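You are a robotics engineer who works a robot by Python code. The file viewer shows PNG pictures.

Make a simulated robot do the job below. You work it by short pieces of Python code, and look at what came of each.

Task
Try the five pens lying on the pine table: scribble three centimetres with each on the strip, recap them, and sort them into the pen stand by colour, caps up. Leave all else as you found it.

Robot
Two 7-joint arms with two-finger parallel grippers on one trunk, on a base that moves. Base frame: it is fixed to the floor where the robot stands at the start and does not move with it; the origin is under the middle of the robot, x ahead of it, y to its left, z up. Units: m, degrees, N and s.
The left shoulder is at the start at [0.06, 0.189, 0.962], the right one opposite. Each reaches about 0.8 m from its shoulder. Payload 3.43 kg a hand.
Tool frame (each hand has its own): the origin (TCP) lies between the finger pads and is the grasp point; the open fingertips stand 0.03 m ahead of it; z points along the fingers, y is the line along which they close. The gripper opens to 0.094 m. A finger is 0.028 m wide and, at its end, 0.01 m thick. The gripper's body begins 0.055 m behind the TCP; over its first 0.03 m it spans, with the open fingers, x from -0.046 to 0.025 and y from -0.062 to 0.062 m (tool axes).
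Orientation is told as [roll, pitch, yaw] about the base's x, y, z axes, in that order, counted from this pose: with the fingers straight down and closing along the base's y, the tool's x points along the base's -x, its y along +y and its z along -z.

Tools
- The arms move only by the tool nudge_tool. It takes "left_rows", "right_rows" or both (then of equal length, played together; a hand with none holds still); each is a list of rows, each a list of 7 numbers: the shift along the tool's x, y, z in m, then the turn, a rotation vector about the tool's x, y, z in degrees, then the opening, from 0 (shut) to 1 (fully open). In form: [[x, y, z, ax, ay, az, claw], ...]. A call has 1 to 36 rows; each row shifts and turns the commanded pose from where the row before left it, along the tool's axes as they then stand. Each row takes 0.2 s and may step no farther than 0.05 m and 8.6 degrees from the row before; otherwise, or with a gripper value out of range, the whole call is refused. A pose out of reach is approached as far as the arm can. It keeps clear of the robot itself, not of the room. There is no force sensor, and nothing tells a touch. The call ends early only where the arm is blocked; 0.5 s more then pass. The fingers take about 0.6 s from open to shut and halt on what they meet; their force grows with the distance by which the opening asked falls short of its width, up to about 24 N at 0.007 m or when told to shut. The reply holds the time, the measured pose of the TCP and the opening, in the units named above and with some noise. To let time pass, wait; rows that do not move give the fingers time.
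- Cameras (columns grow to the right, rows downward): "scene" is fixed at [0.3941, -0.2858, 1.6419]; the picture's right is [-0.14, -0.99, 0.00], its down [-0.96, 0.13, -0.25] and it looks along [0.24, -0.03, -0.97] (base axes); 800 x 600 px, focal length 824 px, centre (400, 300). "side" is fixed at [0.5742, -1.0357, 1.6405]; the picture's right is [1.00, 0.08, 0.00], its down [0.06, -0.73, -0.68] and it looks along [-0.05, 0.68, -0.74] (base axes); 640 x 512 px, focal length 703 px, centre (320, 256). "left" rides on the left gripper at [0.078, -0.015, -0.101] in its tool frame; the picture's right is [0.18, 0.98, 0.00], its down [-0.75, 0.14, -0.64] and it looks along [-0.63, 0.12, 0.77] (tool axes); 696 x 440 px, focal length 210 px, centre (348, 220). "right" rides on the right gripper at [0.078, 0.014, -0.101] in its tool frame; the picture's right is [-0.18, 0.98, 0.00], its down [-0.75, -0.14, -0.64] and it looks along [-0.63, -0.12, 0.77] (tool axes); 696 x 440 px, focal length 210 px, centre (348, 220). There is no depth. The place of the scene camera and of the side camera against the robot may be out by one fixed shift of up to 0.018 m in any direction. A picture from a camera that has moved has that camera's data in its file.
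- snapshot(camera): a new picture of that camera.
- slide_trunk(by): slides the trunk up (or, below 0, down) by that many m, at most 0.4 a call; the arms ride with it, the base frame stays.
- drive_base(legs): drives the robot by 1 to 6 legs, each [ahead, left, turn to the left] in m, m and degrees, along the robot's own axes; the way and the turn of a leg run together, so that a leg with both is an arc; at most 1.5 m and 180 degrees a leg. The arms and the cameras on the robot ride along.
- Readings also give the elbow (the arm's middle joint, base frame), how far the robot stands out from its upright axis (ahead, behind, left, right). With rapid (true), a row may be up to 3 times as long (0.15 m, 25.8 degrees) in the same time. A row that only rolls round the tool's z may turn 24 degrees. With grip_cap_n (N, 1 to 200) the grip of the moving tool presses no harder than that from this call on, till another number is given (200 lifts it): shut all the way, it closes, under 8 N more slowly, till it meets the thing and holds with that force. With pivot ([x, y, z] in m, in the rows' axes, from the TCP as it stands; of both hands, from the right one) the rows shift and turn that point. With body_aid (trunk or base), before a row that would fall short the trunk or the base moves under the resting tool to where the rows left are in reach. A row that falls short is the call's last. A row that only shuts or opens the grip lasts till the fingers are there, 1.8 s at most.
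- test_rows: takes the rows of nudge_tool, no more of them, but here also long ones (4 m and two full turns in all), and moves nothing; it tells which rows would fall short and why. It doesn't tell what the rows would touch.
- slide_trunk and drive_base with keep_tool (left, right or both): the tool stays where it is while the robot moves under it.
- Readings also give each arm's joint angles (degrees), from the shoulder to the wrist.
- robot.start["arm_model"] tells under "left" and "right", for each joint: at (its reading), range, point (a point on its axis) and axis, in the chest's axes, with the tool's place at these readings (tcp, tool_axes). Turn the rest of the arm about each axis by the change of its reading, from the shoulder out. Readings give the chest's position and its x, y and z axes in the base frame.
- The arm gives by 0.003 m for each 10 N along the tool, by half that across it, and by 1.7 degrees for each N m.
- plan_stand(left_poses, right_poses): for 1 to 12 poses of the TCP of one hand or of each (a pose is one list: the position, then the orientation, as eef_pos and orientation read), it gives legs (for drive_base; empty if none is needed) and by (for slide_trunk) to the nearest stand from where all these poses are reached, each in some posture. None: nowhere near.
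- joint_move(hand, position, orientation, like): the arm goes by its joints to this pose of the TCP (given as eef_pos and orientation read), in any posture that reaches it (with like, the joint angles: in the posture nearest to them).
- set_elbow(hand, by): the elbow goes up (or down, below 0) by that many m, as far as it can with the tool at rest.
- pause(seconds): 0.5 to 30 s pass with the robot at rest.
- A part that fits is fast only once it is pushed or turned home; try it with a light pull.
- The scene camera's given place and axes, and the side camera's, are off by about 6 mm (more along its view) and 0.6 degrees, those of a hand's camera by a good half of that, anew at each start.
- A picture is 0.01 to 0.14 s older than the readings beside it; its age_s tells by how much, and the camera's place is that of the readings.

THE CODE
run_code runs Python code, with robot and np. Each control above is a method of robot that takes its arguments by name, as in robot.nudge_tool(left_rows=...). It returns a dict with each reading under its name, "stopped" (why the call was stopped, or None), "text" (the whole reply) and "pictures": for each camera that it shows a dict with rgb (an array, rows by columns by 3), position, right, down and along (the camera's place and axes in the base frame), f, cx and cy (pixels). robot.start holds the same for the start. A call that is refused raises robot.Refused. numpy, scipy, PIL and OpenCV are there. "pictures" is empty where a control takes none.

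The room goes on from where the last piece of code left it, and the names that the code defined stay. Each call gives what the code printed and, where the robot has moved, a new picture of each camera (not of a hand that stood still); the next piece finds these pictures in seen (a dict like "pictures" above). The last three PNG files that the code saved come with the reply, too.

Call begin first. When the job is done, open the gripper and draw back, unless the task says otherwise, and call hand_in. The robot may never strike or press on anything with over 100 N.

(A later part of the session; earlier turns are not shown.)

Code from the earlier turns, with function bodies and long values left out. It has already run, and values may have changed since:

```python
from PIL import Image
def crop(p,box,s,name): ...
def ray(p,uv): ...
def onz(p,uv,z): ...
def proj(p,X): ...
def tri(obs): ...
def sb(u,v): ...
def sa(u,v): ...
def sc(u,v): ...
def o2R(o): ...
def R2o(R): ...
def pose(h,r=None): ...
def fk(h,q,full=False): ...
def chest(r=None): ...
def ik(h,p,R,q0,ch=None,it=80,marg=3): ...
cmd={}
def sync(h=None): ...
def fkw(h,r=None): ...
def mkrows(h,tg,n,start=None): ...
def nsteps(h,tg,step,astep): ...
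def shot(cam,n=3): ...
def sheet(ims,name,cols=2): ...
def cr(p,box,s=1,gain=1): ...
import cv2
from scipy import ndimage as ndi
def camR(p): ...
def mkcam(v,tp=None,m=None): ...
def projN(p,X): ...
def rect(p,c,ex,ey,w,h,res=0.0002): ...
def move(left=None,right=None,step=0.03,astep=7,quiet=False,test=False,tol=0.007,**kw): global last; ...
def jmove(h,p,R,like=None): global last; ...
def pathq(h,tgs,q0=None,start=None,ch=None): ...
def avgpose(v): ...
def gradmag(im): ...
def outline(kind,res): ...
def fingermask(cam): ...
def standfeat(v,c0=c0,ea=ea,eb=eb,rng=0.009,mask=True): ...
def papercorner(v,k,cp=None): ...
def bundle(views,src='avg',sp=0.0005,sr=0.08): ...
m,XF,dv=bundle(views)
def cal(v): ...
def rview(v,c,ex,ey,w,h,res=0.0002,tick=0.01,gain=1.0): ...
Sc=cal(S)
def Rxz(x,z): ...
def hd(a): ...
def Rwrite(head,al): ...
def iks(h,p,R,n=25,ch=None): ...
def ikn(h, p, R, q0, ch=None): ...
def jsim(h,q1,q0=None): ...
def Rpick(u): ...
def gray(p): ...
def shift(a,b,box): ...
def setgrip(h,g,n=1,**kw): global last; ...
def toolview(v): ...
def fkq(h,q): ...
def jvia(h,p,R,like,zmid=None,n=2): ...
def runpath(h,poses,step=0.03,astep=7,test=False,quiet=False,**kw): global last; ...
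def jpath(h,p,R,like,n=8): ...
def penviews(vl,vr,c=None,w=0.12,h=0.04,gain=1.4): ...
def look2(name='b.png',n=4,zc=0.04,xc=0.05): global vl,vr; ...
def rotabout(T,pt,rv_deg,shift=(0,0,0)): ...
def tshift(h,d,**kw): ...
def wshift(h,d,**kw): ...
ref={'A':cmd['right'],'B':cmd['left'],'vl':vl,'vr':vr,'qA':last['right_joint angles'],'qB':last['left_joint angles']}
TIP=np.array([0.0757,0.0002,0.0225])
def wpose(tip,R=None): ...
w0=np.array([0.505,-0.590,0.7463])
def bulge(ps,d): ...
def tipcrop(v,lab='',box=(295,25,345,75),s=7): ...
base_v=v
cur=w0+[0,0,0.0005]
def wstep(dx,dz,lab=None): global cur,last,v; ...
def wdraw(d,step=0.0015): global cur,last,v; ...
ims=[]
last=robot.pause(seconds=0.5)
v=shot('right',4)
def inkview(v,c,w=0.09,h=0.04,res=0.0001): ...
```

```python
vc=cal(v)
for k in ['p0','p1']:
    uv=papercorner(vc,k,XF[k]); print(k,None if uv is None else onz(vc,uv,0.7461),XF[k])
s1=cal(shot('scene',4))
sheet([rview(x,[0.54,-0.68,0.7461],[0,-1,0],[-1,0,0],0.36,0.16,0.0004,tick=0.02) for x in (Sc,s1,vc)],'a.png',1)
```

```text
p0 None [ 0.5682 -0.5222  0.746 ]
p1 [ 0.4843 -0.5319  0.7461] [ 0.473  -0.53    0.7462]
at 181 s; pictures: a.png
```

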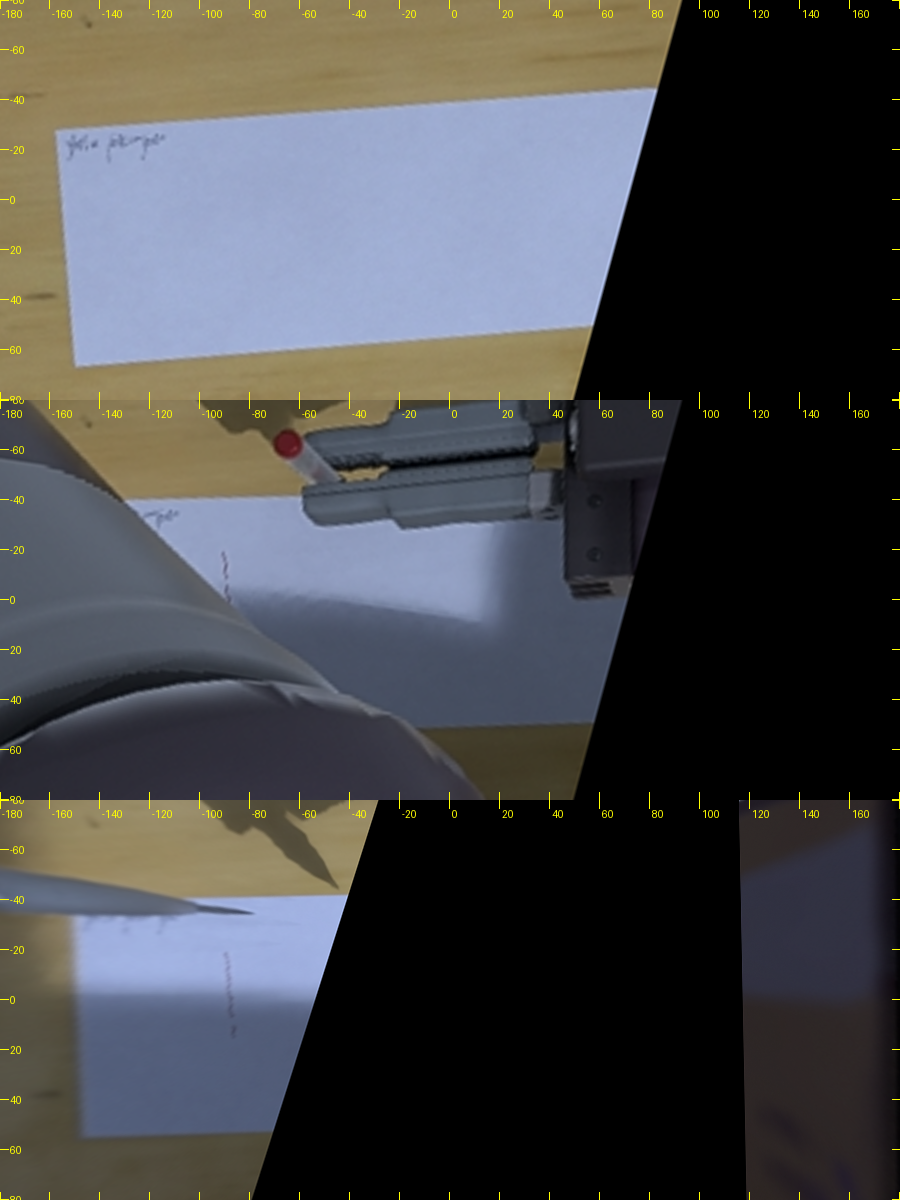

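```python
ims=[]
cur=np.array([0.5595,-0.5895,0.7463+0.003])
move(right=wpose(cur),step=0.01); robot.pause(seconds=0.5)
cur[2]=0.7463-0.0032
move(right=wpose(cur),step=0.001); robot.pause(seconds=0.5)
wdraw([-0.045,-0.003,0],step=0.003)
move(right=wpose(cur+[0,0,0.008]),step=0.004)
move(right=wpose([0.57,-0.635,0.765]),step=0.02); last=robot.pause(seconds=0.5); v=shot('right',4)
vc=cal(v); uv=papercorner(vc,'p1',XF['p1']); print(onz(vc,uv,0.7461))
sheet([inkview(v,[0.535,-0.59,0.7461]),rview(cal(v),[0.535,-0.59,0.7461],[1,0,0],[0,-1,0],0.09,0.04,0.0001,tick=0.005,gain=1.2)],'a.png',1)
```

```text
right [ 0.5601 -0.5724  0.8261] err [ 0.4 -1.3 -0. ] [ 0.   0.2 -0.1] w 0.0081 q [ -3  52  49  79 -87 -60   0] cz 1.1663
right [ 0.559  -0.5719  0.822 ] err [-0.7 -0.8  2.1] [ 0.1  0.1 -0. ] w 0.0081 q [ -3  53  48  78 -87 -60   0] cz 1.1664
[ 9.5 -2.5 -3.2] [ 2.3 -2.1  0.9] [1.  0.2 1.4] pen [-0.07  0.97] 0.0081
right [ 0.5142 -0.5748  0.8279] err [-0.5 -0.7 -0. ] [0.  0.3 0.1] w 0.0081 q [ -3  48  54  85 -83 -61  -8] cz 1.1663
right [ 0.5686 -0.6182  0.8428] err [-1.6 -1.6  1. ] [0.  0.3 0. ] w 0.0081 q [  5  50  46  81 -96 -60   3] cz 1.1663
Traceback (most recent call last):
  File "code45", line 10, in <module>
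    vc=cal(v); uv=papercorner(vc,'p1',XF['p1']); print(onz(vc,uv,0.7461))
                                                       ~~~^^^^^^^^^^^^^^
  File "code2", line 8, in onz
    o,d=ray(p,uv); return o+d*(z-o[2])/d[2]
        ~~~^^^^^^
  File "code2", line 5, in ray
    d=p['along']+p['right']*(uv[0]-p['cx'])/p['f']+p['down']*(uv[1]-p['cy'])/p['f']
                             ~~^^^
TypeError: 'NoneType' object is not subscriptable
at 191 s; pictures: scene, side
```

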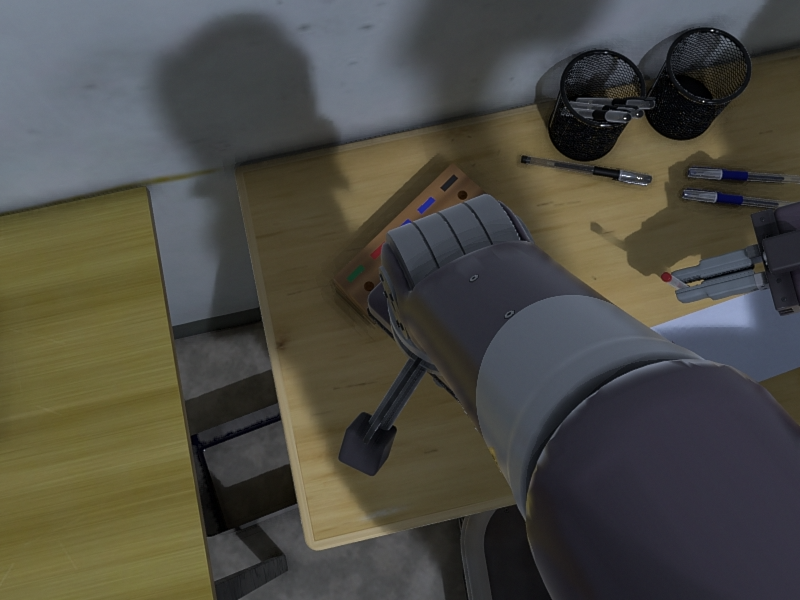

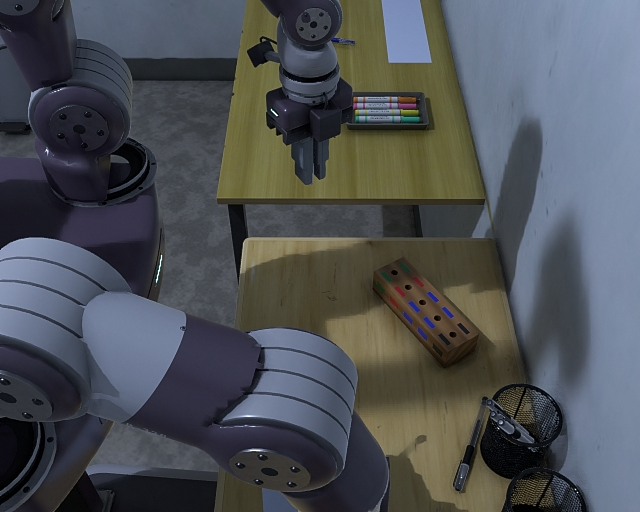

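```python
s1=cal(shot('scene',4))
sheet([rview(x,[0.52,-0.68,0.7461],[0,-1,0],[-1,0,0],0.36,0.20,0.0005,tick=0.02) for x in (Sc,s1,vc)]+[ims[-1]],'a.png',2)
sheet([inkview(v,[0.515,-0.59,0.7461],w=0.12)],'b.png',1)
```

```text
at 191 s; pictures: a.png, b.png
```

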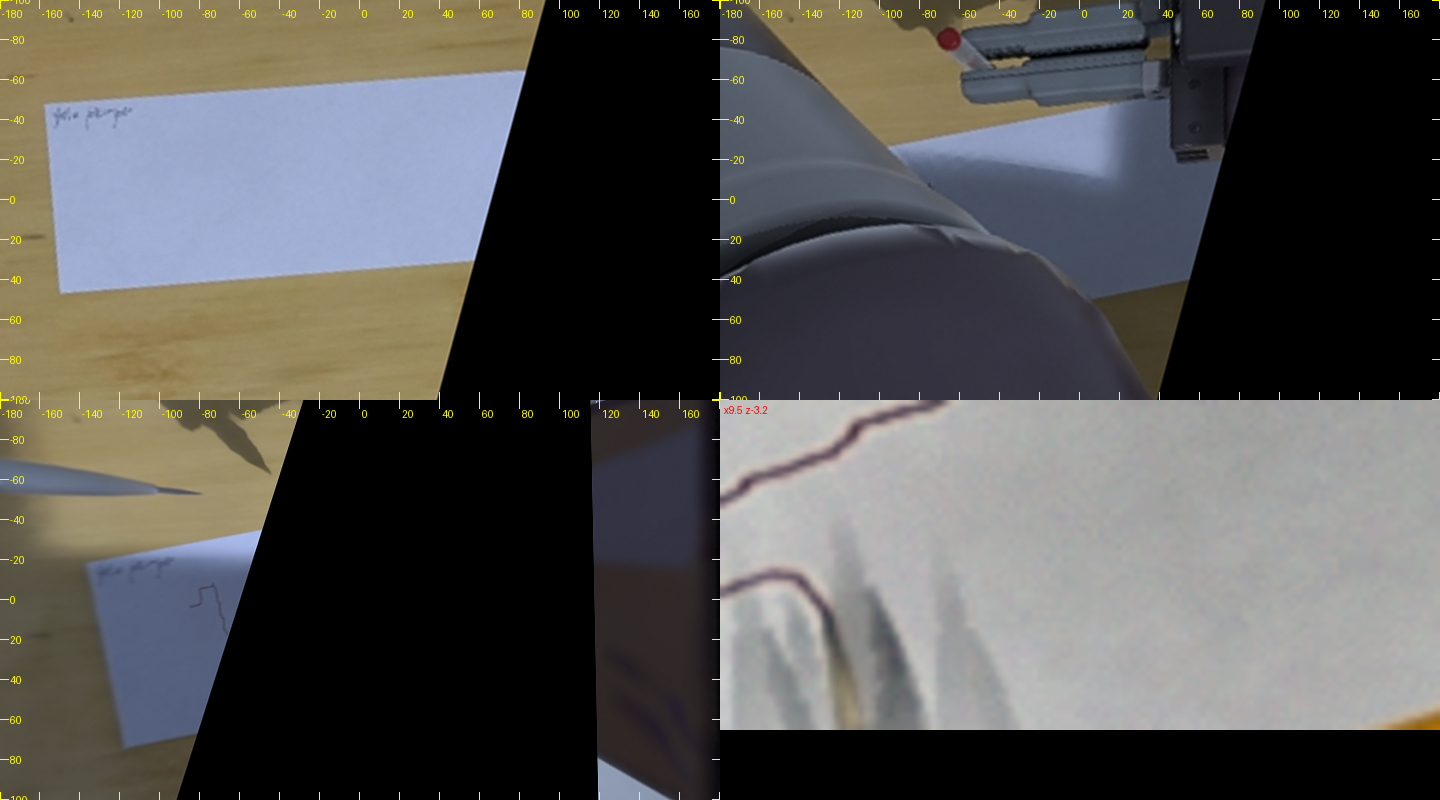

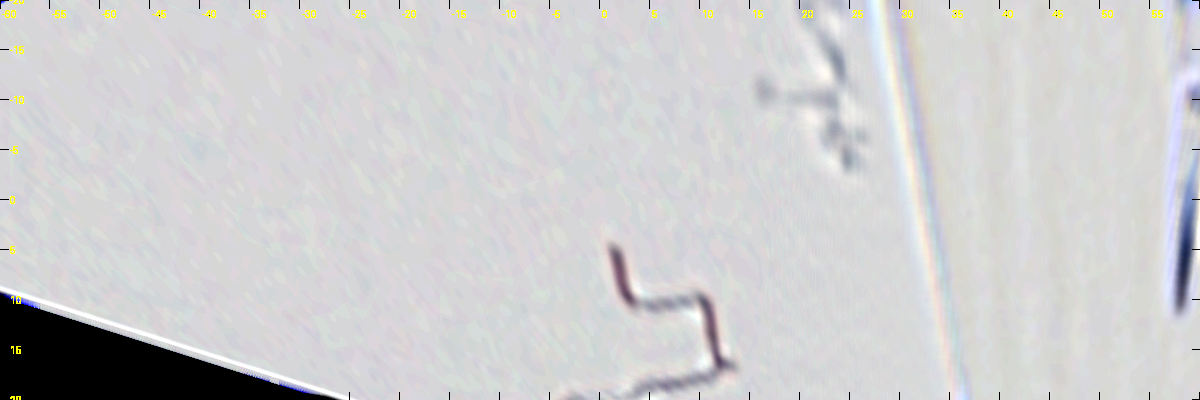

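```python
for p in ([0.50,-0.575,0.795],[0.53,-0.55,0.795],[0.55,-0.55,0.795]):
    print(p,[q.round().astype(int).tolist() for q in ikn('left',p,o2R([0,0,-75]),[-30,30,40,100,0,20,-45])])
for y in (-0.72,-0.80):
    T=wpose([0.53,y,0.7463]); print(y,[q.round().astype(int).tolist() for q in ikn('right',T[0],T[1],[20,50,50,85,-110,-60,0])])
RH=o2R([0,0,-75])
move(left=([0.51,-0.57,0.80],RH),test=True)
move(right=wpose([0.53,-0.73,0.775]),test=True)
```

```text
[0.5, -0.575, 0.795] [[-37, 61, 7, 117, 1, -4, -39], [-37, 50, 27, 105, 3, -1, -42], [-37, 40, 44, 93, 0, 3, -38], [-37, 31, 62, 79, 0, 8, -38], [-37, 22, 78, 65, 0, 15, -38]]
[0.53, -0.55, 0.795] [[-30, 62, 5, 115, 1, -2, -46], [-30, 51, 25, 103, -1, 1, -44], [-30, 41, 44, 90, -1, 5, -45], [-30, 32, 61, 77, 0, 10, -45], [-30, 24, 77, 63, 0, 17, -45]]
[0.55, -0.55, 0.795] [[-28, 63, 4, 112, -2, 1, -45], [-28, 53, 23, 100, -1, 4, -46], [-28, 43, 42, 87, 0, 8, -46], [-28, 34, 59, 74, 0, 13, -47], [-28, 27, 74, 60, 0, 19, -47]]
-0.72 [[22, 77, 3, 111, -106, -57, -12], [22, 67, 22, 99, -107, -57, -9], [22, 57, 40, 87, -110, -59, -4], [22, 49, 56, 74, -112, -60, 1], [22, 42, 71, 61, -115, -63, 6]]
-0.8 [[34, 79, -1, 105, -123, -59, -3], [34, 70, 17, 94, -124, -60, -1], [34, 61, 34, 82, -126, -62, 2], [34, 54, 50, 70, -127, -64, 6], [34, 47, 64, 57, -129, -67, 10]]
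every row is in reach
every row is in reach
at 191 s; pictures: scene, side
```

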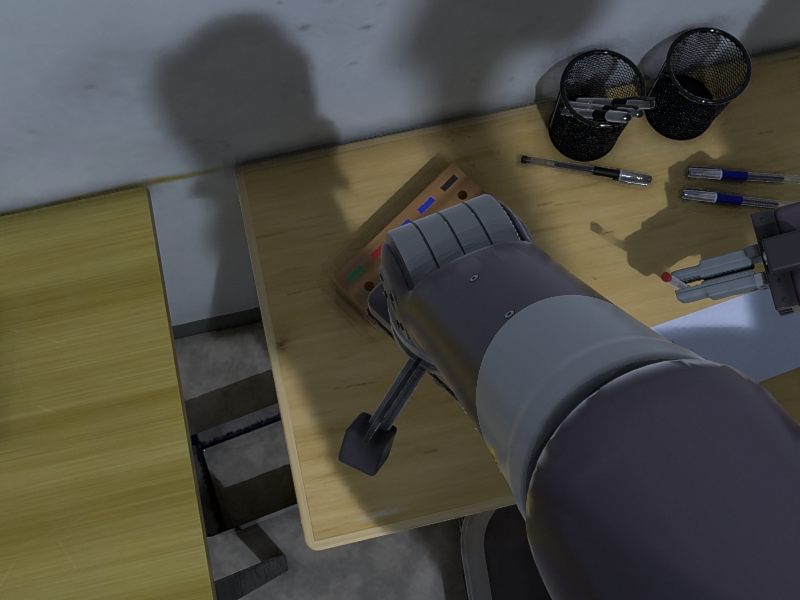

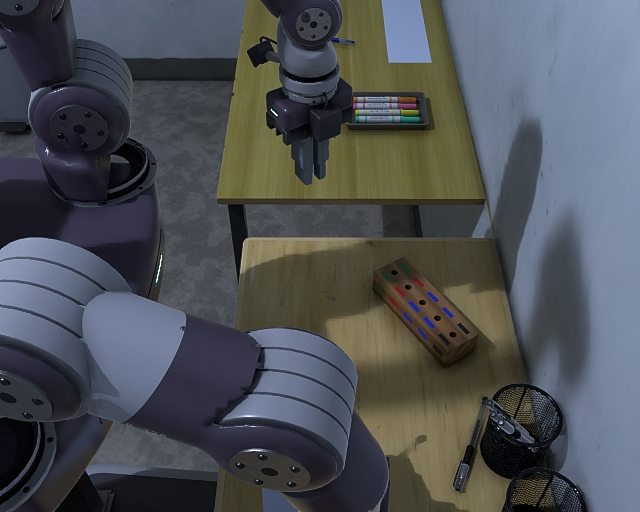

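```python
move(right=wpose([0.53,-0.735,0.775]))
HB=np.array([0.497,-0.578,0.0])
move(left=([0.52,-0.50,0.95],RH))
move(left=(HB+[0,0,0.85],RH))
move(left=(HB+[0,0,0.802],RH),step=0.015); last=robot.pause(seconds=0.5)
vl=shot('left',3); vr=shot('right',3)
sheet([cr(vl,(250,60,450,230),3.5,1.3),cr(vr,(220,20,420,190),3.5,1.3)],'a.png',2)
```

```text
right [ 0.5309 -0.7183  0.8536] err [ 0.7 -1.7  1.8] [0.  0.3 0. ] w 0.0081 q [  24   48   46   86 -114  -60    0] cz 1.1673
left [ 0.5198 -0.5001  0.9501] err [-0.2 -0.1  0.1] [-0.1  0.2  0.3] w 0.0096 q [-22  10  41 110   1  19 -54] cz 1.1709
left [ 0.4981 -0.5787  0.848 ] err [ 1.1 -0.7 -2. ] [0.  0.2 0.3] w 0.0096 q [-37  27  46  97   2   9 -39] cz 1.1638
left [ 0.4966 -0.5795  0.8016] err [-0.4 -1.5 -0.4] [ 0.1 -0.1  0.3] w 0.0096 q [-37  36  48  92   0   4 -37] cz 1.1638
at 198 s; pictures: scene, right, left, side, a.png
```

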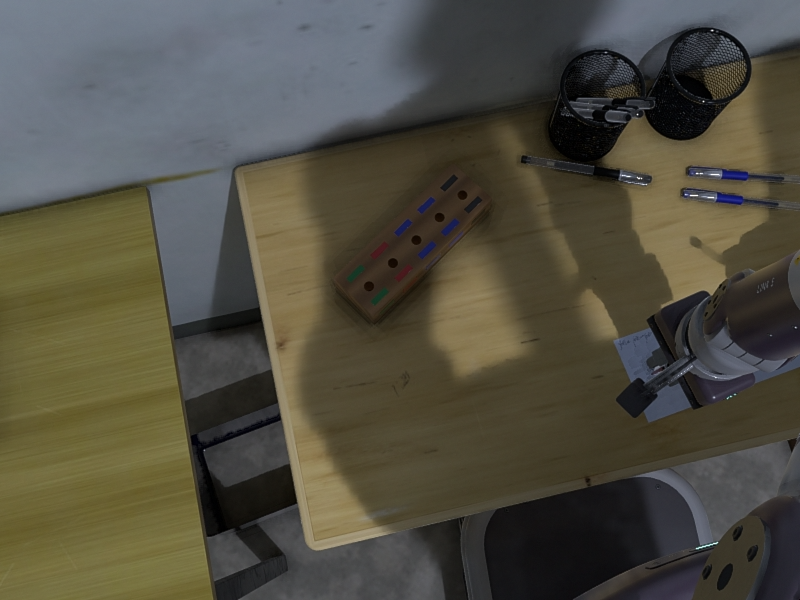

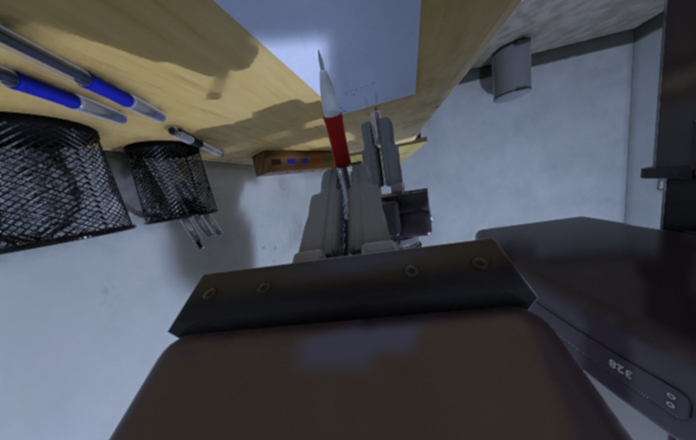

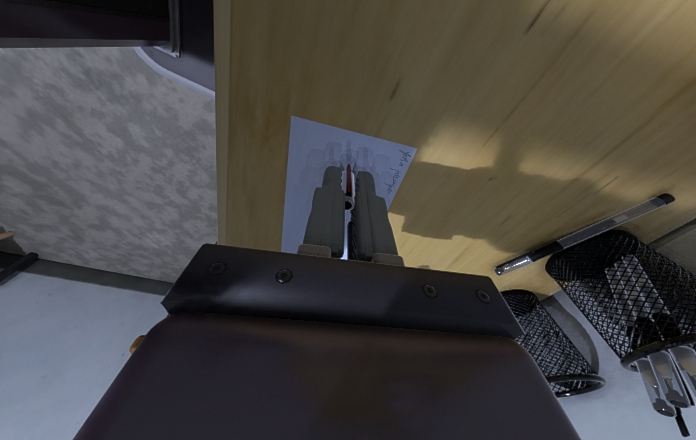

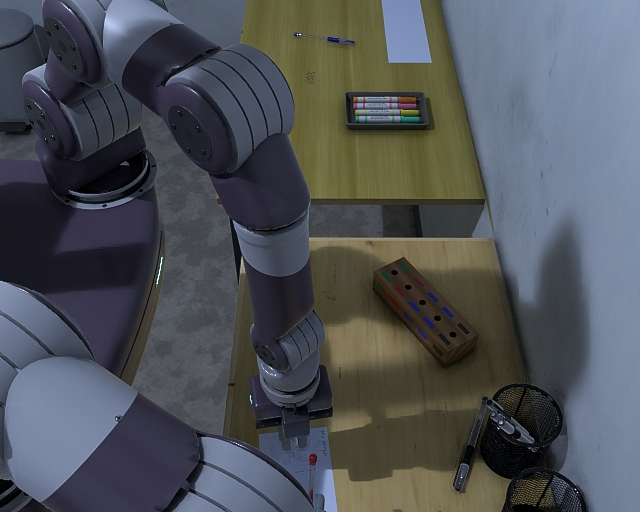

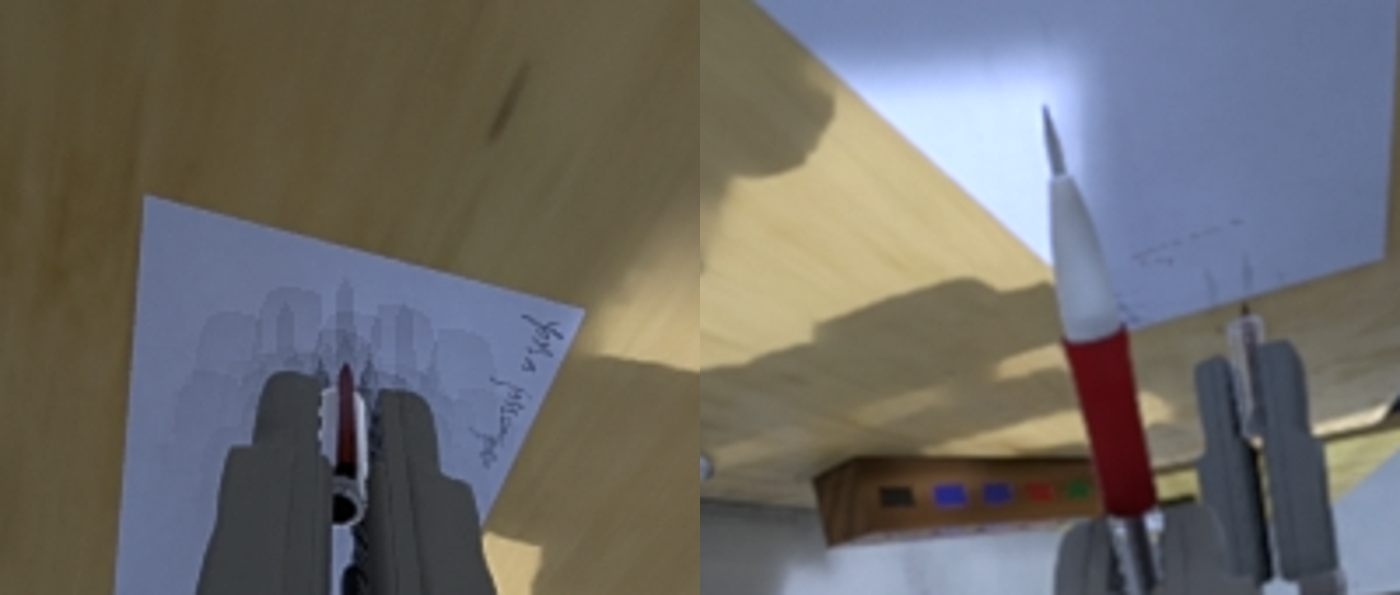

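```python
b0=vl; prev=vl; acc=np.zeros(2)
for z in [0.799,0.797,0.796,0.795,0.794,0.793]:
    move(left=(HB+[0,0,z],RH),quiet=True); last=robot.pause(seconds=0.5); x=shot('left',2)
    acc=acc+shift(prev,x,(600,185,690,235)); prev=x
    print(z,((pose('left')[0]-cmd['left'][0])*1000).round(1),((fkw('left')[0]-cmd['left'][0])*1000).round(1),acc.round(2),'cap',shift(b0,x,(341,166,356,212)).round(2),last['left_joint angles'])
vr=shot('right',3)
sheet([cr(x,(300,130,400,230),7,1.3),cr(vr,(330,70,430,170),7,1.3)],'a.png',2)
```

```text
0.799 [ 0.2 -1.6  0.4] [ 0.  -1.   0.4] [3.86 2.22] cap [0.02 0.  ] [-37.1, 36.5, 48.3, 90.9, -0.1, 4.2, -37.5]
0.797 [-0.1 -0.6  0.1] [ 0.2 -1.9  0.6] [7.25 4.27] cap [0.02 0.01] [-37.2, 36.9, 48.3, 90.6, -0.1, 4.0, -37.4]
0.796 [ 1.  -0.7 -1.7] [-0.3 -0.8  0.2] [8.5  4.97] cap [0.01 0.03] [-37.1, 37.1, 48.4, 90.5, -0.1, 3.9, -37.6]
0.795 [ 1.  -2.   0.8] [-0.3 -1.5  0.3] [10.48  5.05] cap [0.01 0.03] [-37.2, 37.3, 48.4, 90.3, 0.0, 3.9, -37.5]
0.794 [ 0.7 -0.6  0.6] [-0.3 -1.6  0.5] [11.09  5.91] cap [0.01 0.02] [-37.2, 37.4, 48.5, 90.2, 0.0, 3.7, -37.6]
0.793 [ 0.7 -0.5  1.6] [-0.4 -1.2  1.5] [10.82  6.03] cap [0.   0.01] [-37.1, 37.5, 48.4, 90.2, 0.1, 3.8, -37.8]
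at 204 s; pictures: scene, left, side, a.png
```

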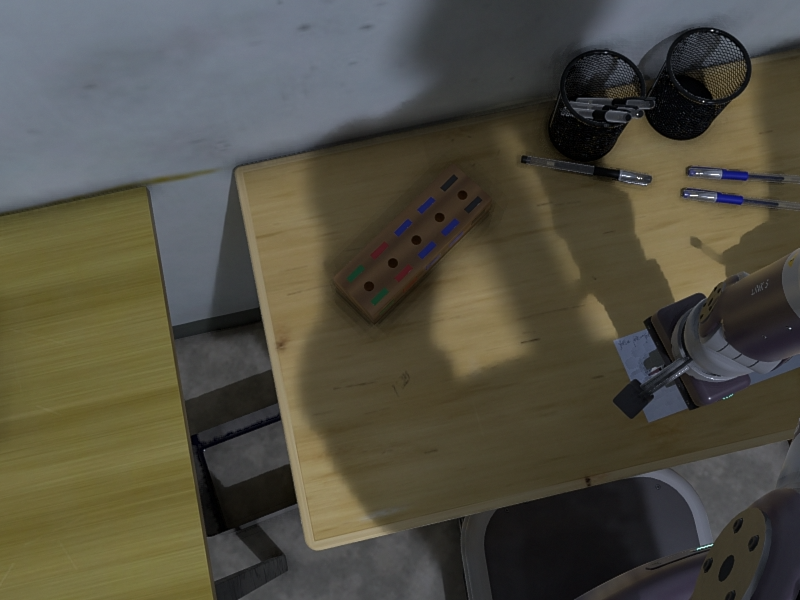

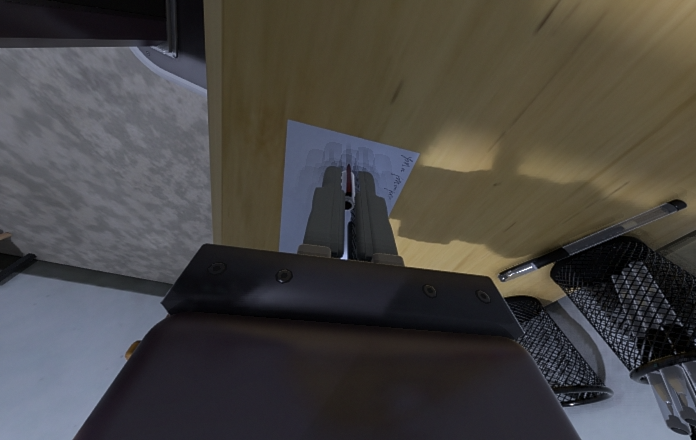

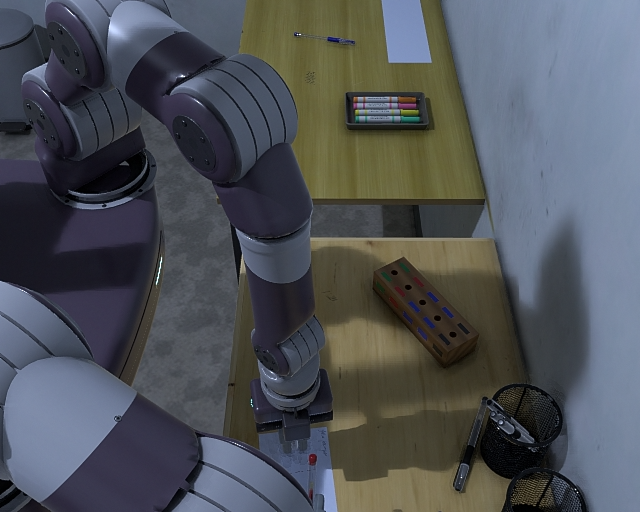

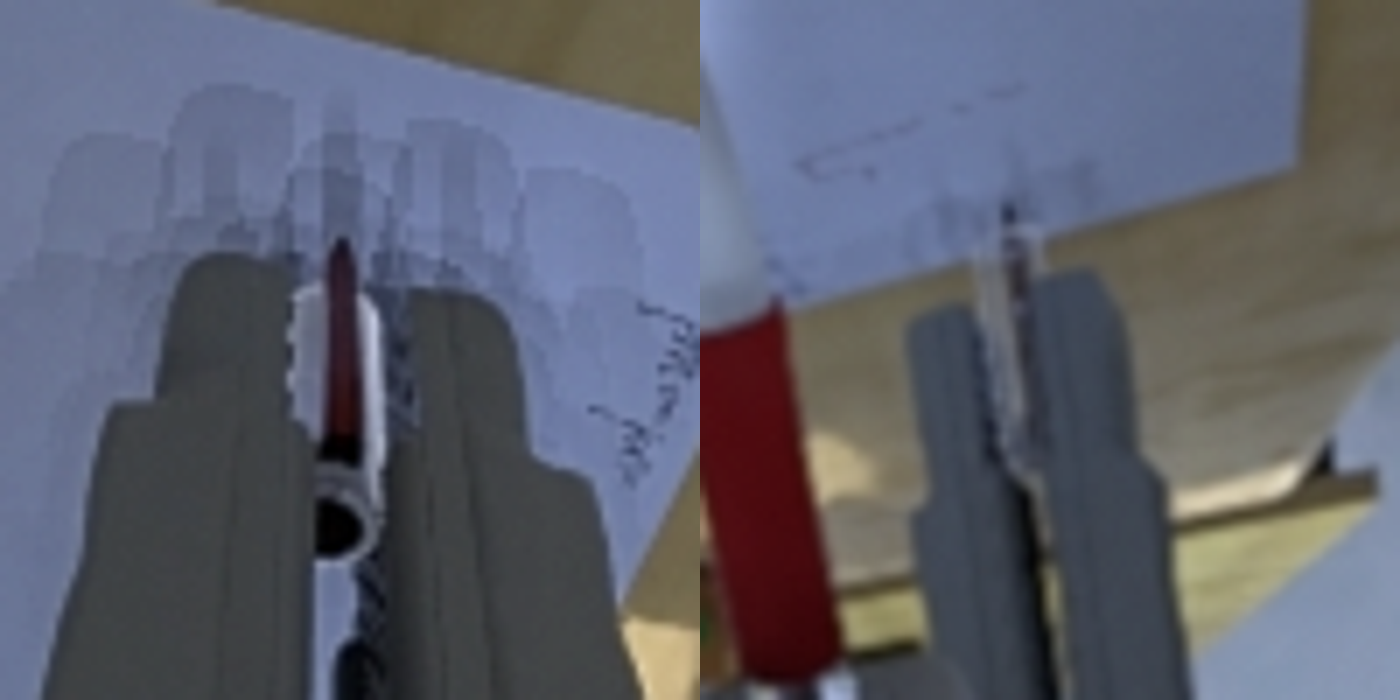

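```python
move(left=(HB+[0,0,0.7922],RH),quiet=True)
w0=np.array([0.505,-0.728,0.7463]); cur=w0+[0,0,0.002]
move(right=wpose(w0+[0,0,0.008]),step=0.01); move(right=wpose(cur),step=0.002); last=robot.pause(seconds=0.5)
base_v=prev=shot('right',3); acc=np.zeros(2); acc2=np.zeros(2)
cr(base_v,(0,0,696,260),2,1.2).save('a.png')
print(last['chest position'],pose('left')[0])
```

```text
right [ 0.5051 -0.7112  0.8332] err [-0.1 -1.6  2.1] [-0.1  0.2 -0.1] w 0.0081 q [  25   50   49   86 -112  -58   -5] cz 1.1638
right [ 0.5076 -0.7117  0.8272] err [ 2.4 -2.1  2.1] [-0.1  0.2 -0.1] w 0.0081 q [  25   51   49   85 -112  -58   -6] cz 1.1638
[0.1897, -0.5814, 1.1638] [ 0.4977 -0.5784  0.7946]
at 207 s; pictures: scene, right, side, a.png
```

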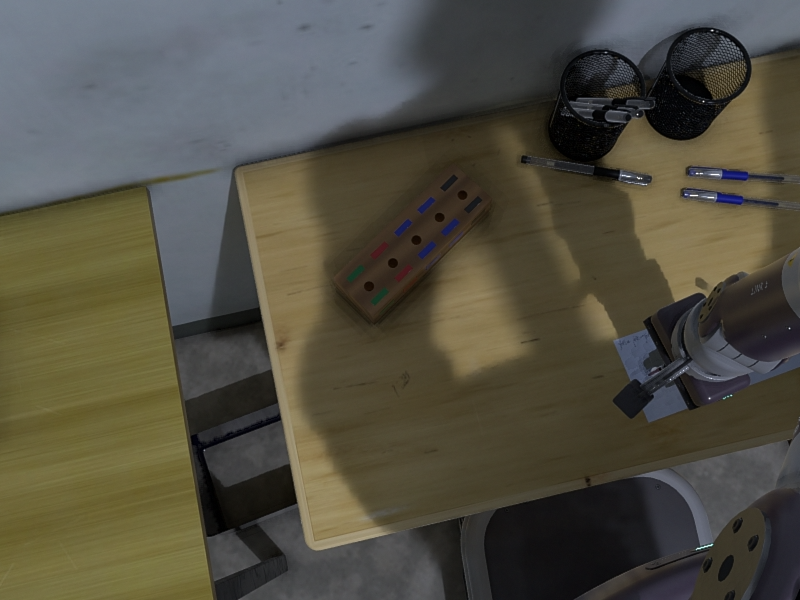

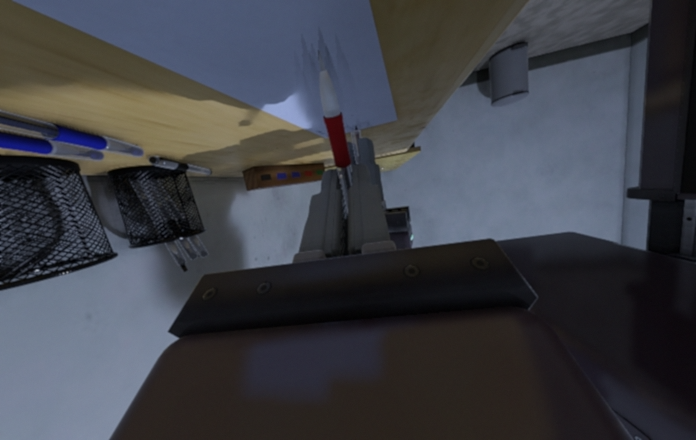

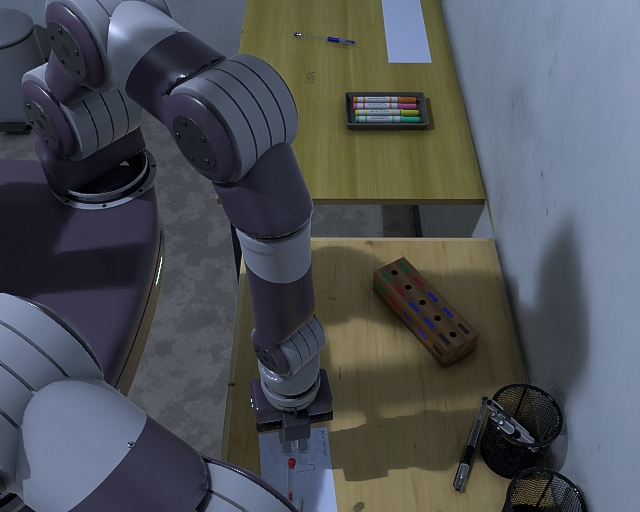

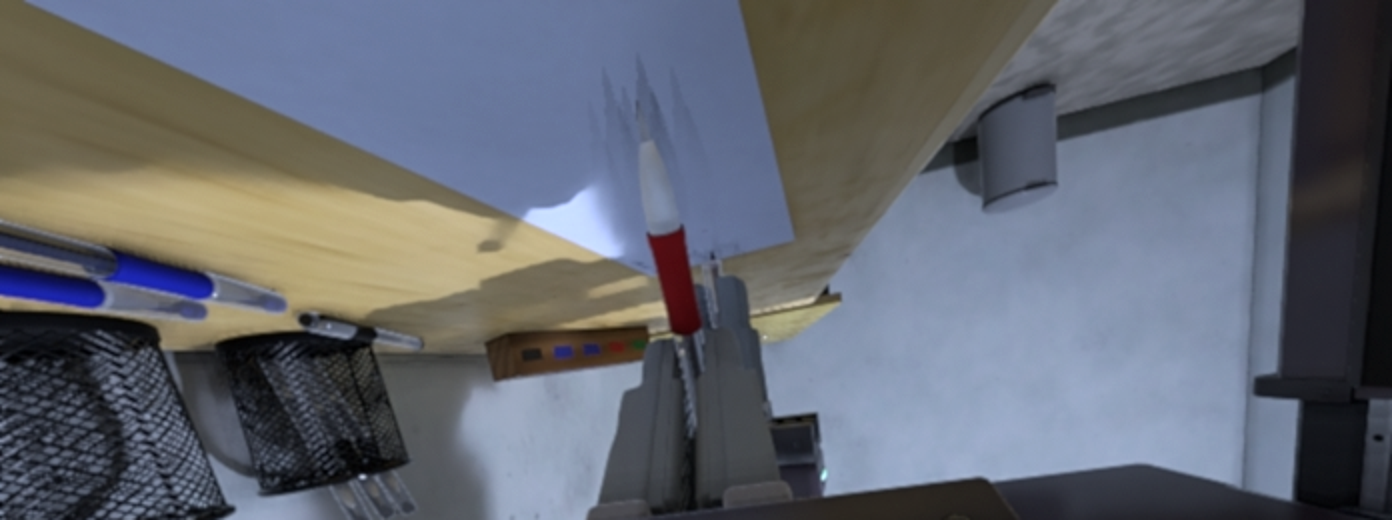

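```python
PW=0.0955
def gauge(v,full=False):
    tp=(v['cmd'][0],avgpose(v)[1]); q=mkcam(v,tp); tip=tp[0]+tp[1]@TIP; res=0.0002
    im,X=rect(q,[tip[0],tip[1]+0.004,tip[2]],[1,0,0],[0,1,0],0.20,0.024,res); a=im.astype(float)
    ok=ndi.binary_erosion(a.sum(2)>20,iterations=6,border_value=1)
    ch=ndi.gaussian_filter((a[...,2]-a[...,0])/(a.sum(2)+1),1.5); E=[[],[]]; mid=ch.shape[1]//2
    for j in range(0,ch.shape[0],3):
        for k,sg in enumerate((-1,1)):
            i=mid+sg*40
            while 25<i<ch.shape[1]-25 and ch[j,i]>-0.02: i+=sg
            if 25<i<ch.shape[1]-25 and ok[j,i-20] and ok[j,i+20]:
                seg=ch[j,i-20:i+21]; lo,hi=seg[:5].mean(),seg[-5:].mean()
                if abs(hi-lo)>0.1: E[k].append((X[j,0,1]-tip[1],(i+20.5-((seg-lo)/(hi-lo)).sum()+0.5-mid)*res))
    L=[np.polyfit(*np.array(e).T,1) for e in E]
    ang=np.arctan((L[0][0]+L[1][0])/2); w=(L[1][1]-L[0][1])*np.cos(ang)
    H=q['position'][2]-tip[2]; h=H*(PW/w-1)
    return (h*1000,L[0][1]*1000,L[1][1]*1000,np.degrees(ang))
print(np.round(gauge(base_v),2))
for h in [0.001,0,-0.0005,-0.001,-0.0015,-0.002,-0.0025,-0.003]:
    cur=w0+[0,0,h]; move(right=wpose(cur),quiet=True); last=robot.pause(seconds=0.5); v=shot('right',2)
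    print(h,np.round(gauge(v),2),((pose('right')[0]-cmd['right'][0])*1000).round(1),((fkw('right')[0]-cmd['right'][0])*1000).round(1),shift(base_v,v,(322,112,348,160)).round(2))
```

```text
[  4.73 -26.99  63.41 -11.  ]
0.001 [  4.2  -26.88  64.2  -10.86] [ 0.1 -0.8  0.8] [-0.4 -1.1  1.7] [0.03 0.12]
0 [  3.39 -26.73  65.51 -10.96] [ 0.3 -0.1  0.4] [-0.7 -0.8  2. ] [0.   0.29]
-0.0005 [  2.49 -26.32  67.16 -10.85] [-0.7 -1.2  1.8] [-0.4 -2.   1.8] [0.03 0.44]
-0.001 [  2.48 -26.31  67.2  -10.89] [-0.7 -1.2  2.3] [-0.3 -2.   2.3] [0.05 0.44]
-0.0015 [  1.81 -26.14  68.37 -10.95] [ 0.2 -1.3  1.5] [-1.3 -1.   1.7] [0.09 0.59]
-0.002 [  1.02 -25.65  70.13 -11.2 ] [ 0.  -1.4  0.2] [-0.6 -2.4  1.6] [0.08 0.71]
-0.0025 [  1.   -25.66  70.12 -11.11] [ 0.  -1.4  0.7] [-0.6 -2.4  2.1] [0.08 0.69]
-0.003 [  0.33 -25.49  71.33 -11.13] [-0.4 -2.1  2. ] [-1.3 -1.8  1.8] [0.1  0.79]
at 215 s; pictures: scene, right, side
```

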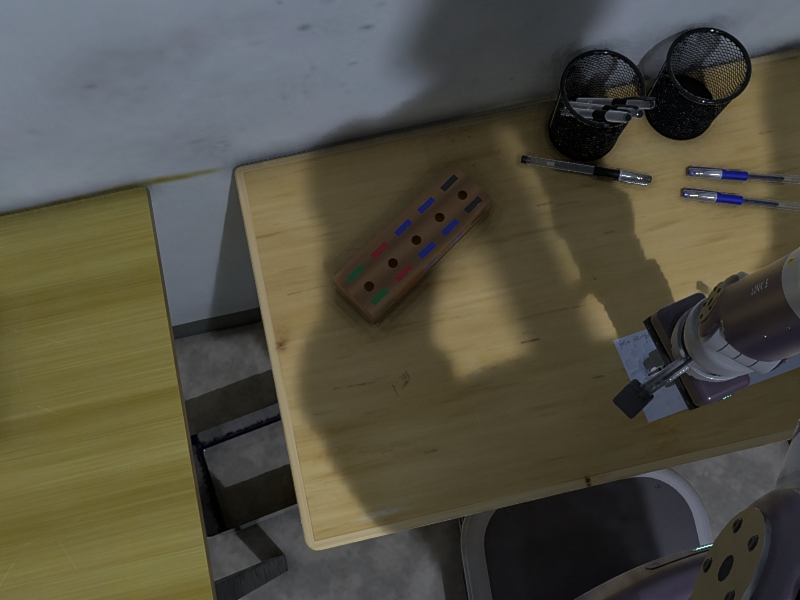

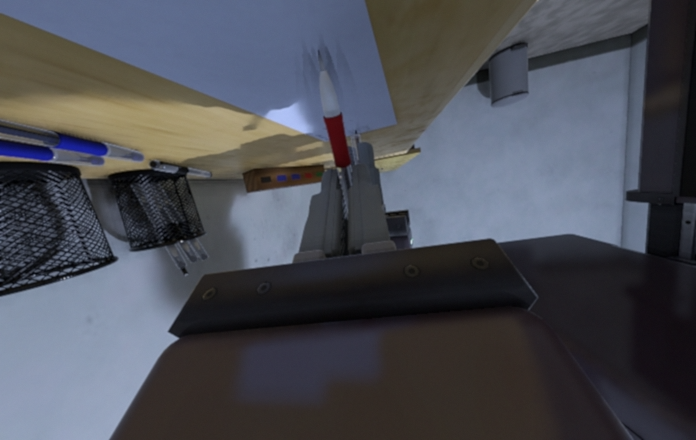

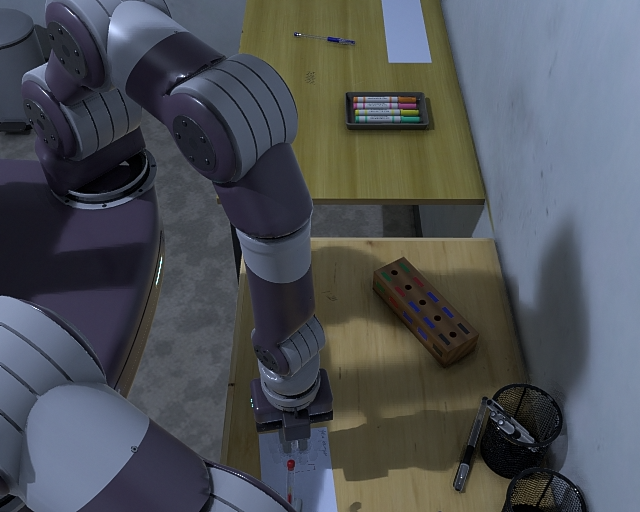

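```python
ims=[]
for h in [-0.0035,-0.004,-0.0045]:
    cur=w0+[0,0,h]; move(right=wpose(cur),quiet=True); last=robot.pause(seconds=0.5); v=shot('right',2)
    print(h,np.round(gauge(v),2),((pose('right')[0]-cmd['right'][0])*1000).round(1),((fkw('right')[0]-cmd['right'][0])*1000).round(1))
    ims.append(tipcrop(v,str(h),box=(305,25,355,65)))
ims+= [rview(toolview(x),[0.05,0,0.0235],[1,0,0],[0,-1,0],0.07,0.028,0.0001,gain=1.3) for x in (ref['vr_up'],v)]
o=Image.new('RGB',(1400,560))
for i in range(3): o.paste(ims[i],(350*i,0))
o.paste(ims[3],(0,280));o.paste(ims[4],(700,280));o.save('a.png')
```

```text
-0.0035 [  0.32 -25.5   71.34 -11.16] [-0.4 -2.1  2.5] [-1.3 -1.8  2.3]
-0.004 [  0.21 -25.58  71.43 -11.12] [ 0.  -2.   2.9] [-0.7 -1.   4.1]
-0.0045 [  0.31 -25.58  71.22 -10.98] [-0.2 -1.9  3.4] [-1.1 -0.7  4.9]
at 218 s; pictures: scene, side, a.png
```

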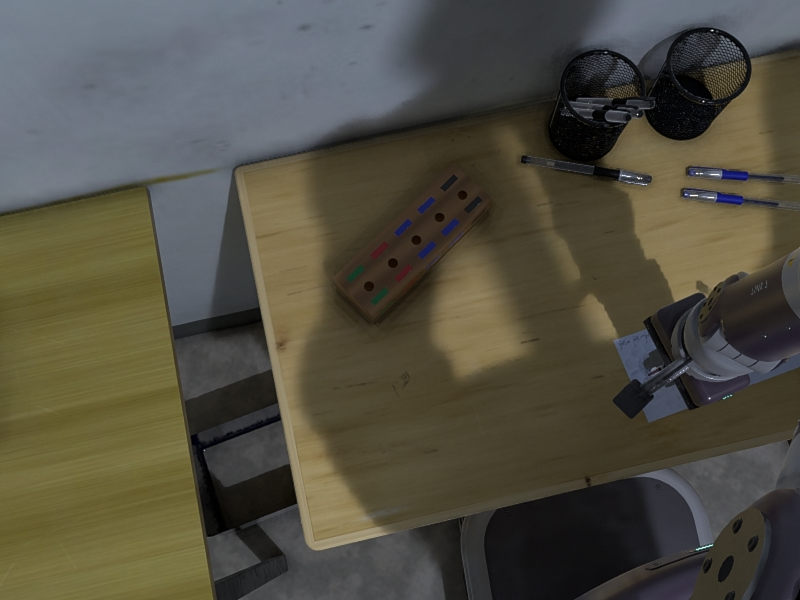

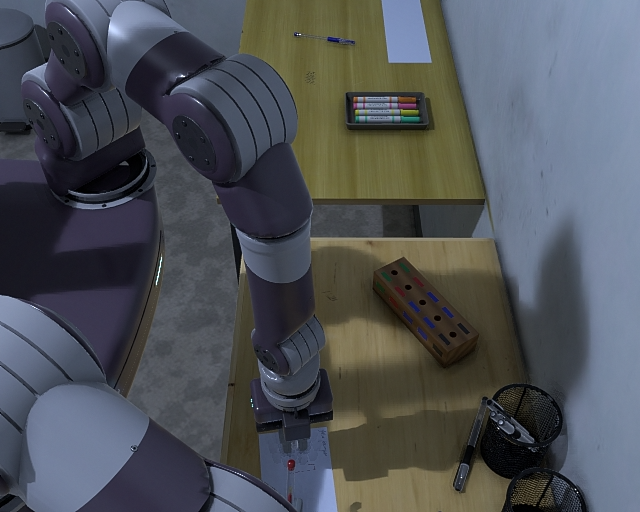

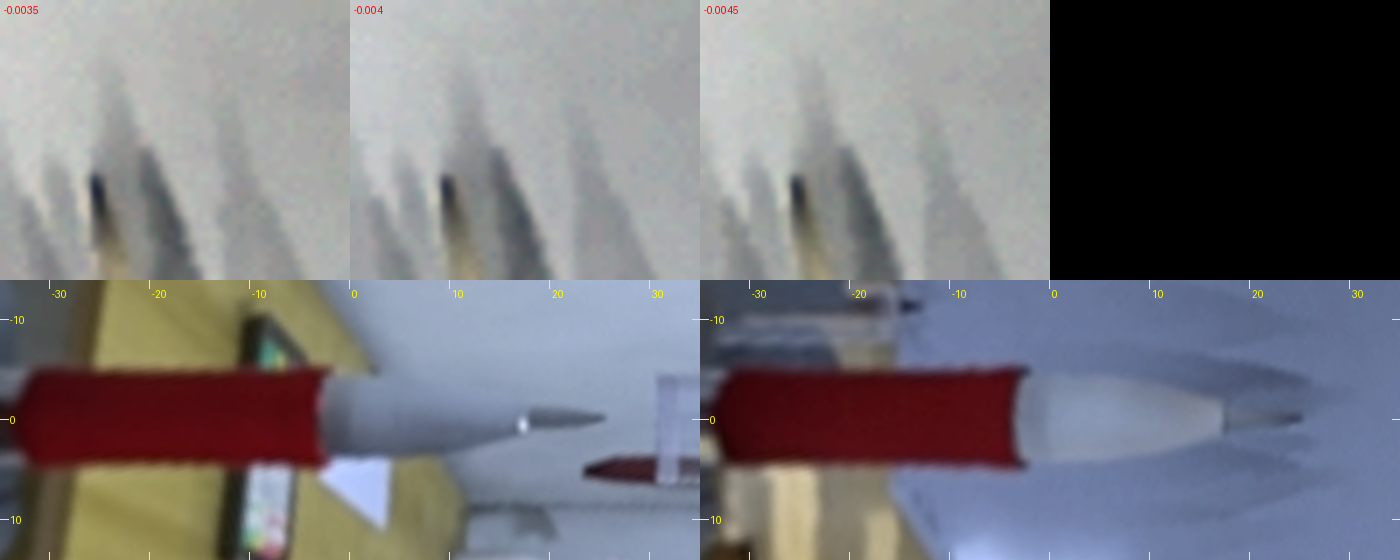

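```python
ims=[]; cur=w0+[0,0,-0.0042]; move(right=wpose(cur),quiet=True)
xl0=shot('left',2)
wdraw([0.0175,0.002,0]); print(np.round(gauge(v),2))
wdraw([0.0185,0.002,0]); print(np.round(gauge(v),2))
move(right=wpose(cur+[0,0,0.008]),step=0.004)
move(right=wpose([0.55,-0.745,0.758]),step=0.02); last=robot.pause(seconds=0.5); v=shot('right',4)
xl=shot('left',2); print('paper corner shift',shift(xl0,xl,(275,108,305,138)),shift(xl0,xl,(395,140,430,175)),'cap',shift(b0,xl,(341,166,356,212)))
sheet([inkview(v,[0.525,-0.728,0.7461])]+ims,'a.png',1)
```

```text
[17.5  2.  -4.2] [ 0.5 -2.2  1.3] [ 0.4 -1.1  2.4] pen [0.65 1.01] 0.0081
[  0.58 -43.84  52.73 -11.57]
[36.   4.  -4.2] [ 0.4 -1.6  2.8] [-0.9 -0.3  2.7] pen [0.12 1.01] 0.0081
[  0.5  -61.18  35.5  -11.53]
right [ 0.5418 -0.7059  0.8291] err [ 0.6 -0.3  2.2] [0.  0.2 0. ] w 0.0081 q [  22   53   45   82 -112  -60    0] cz 1.1633
right [ 0.5508 -0.7296  0.839 ] err [ 0.6 -3.   4.2] [0.1 0.2 0. ] w 0.0081 q [  25   53   43   81 -116  -61    4] cz 1.1633
paper corner shift [-0.1417  0.4348] [ 0.2133 -0.2032] cap [0.0172 0.0427]
at 226 s; pictures: scene, right, side, a.png
```

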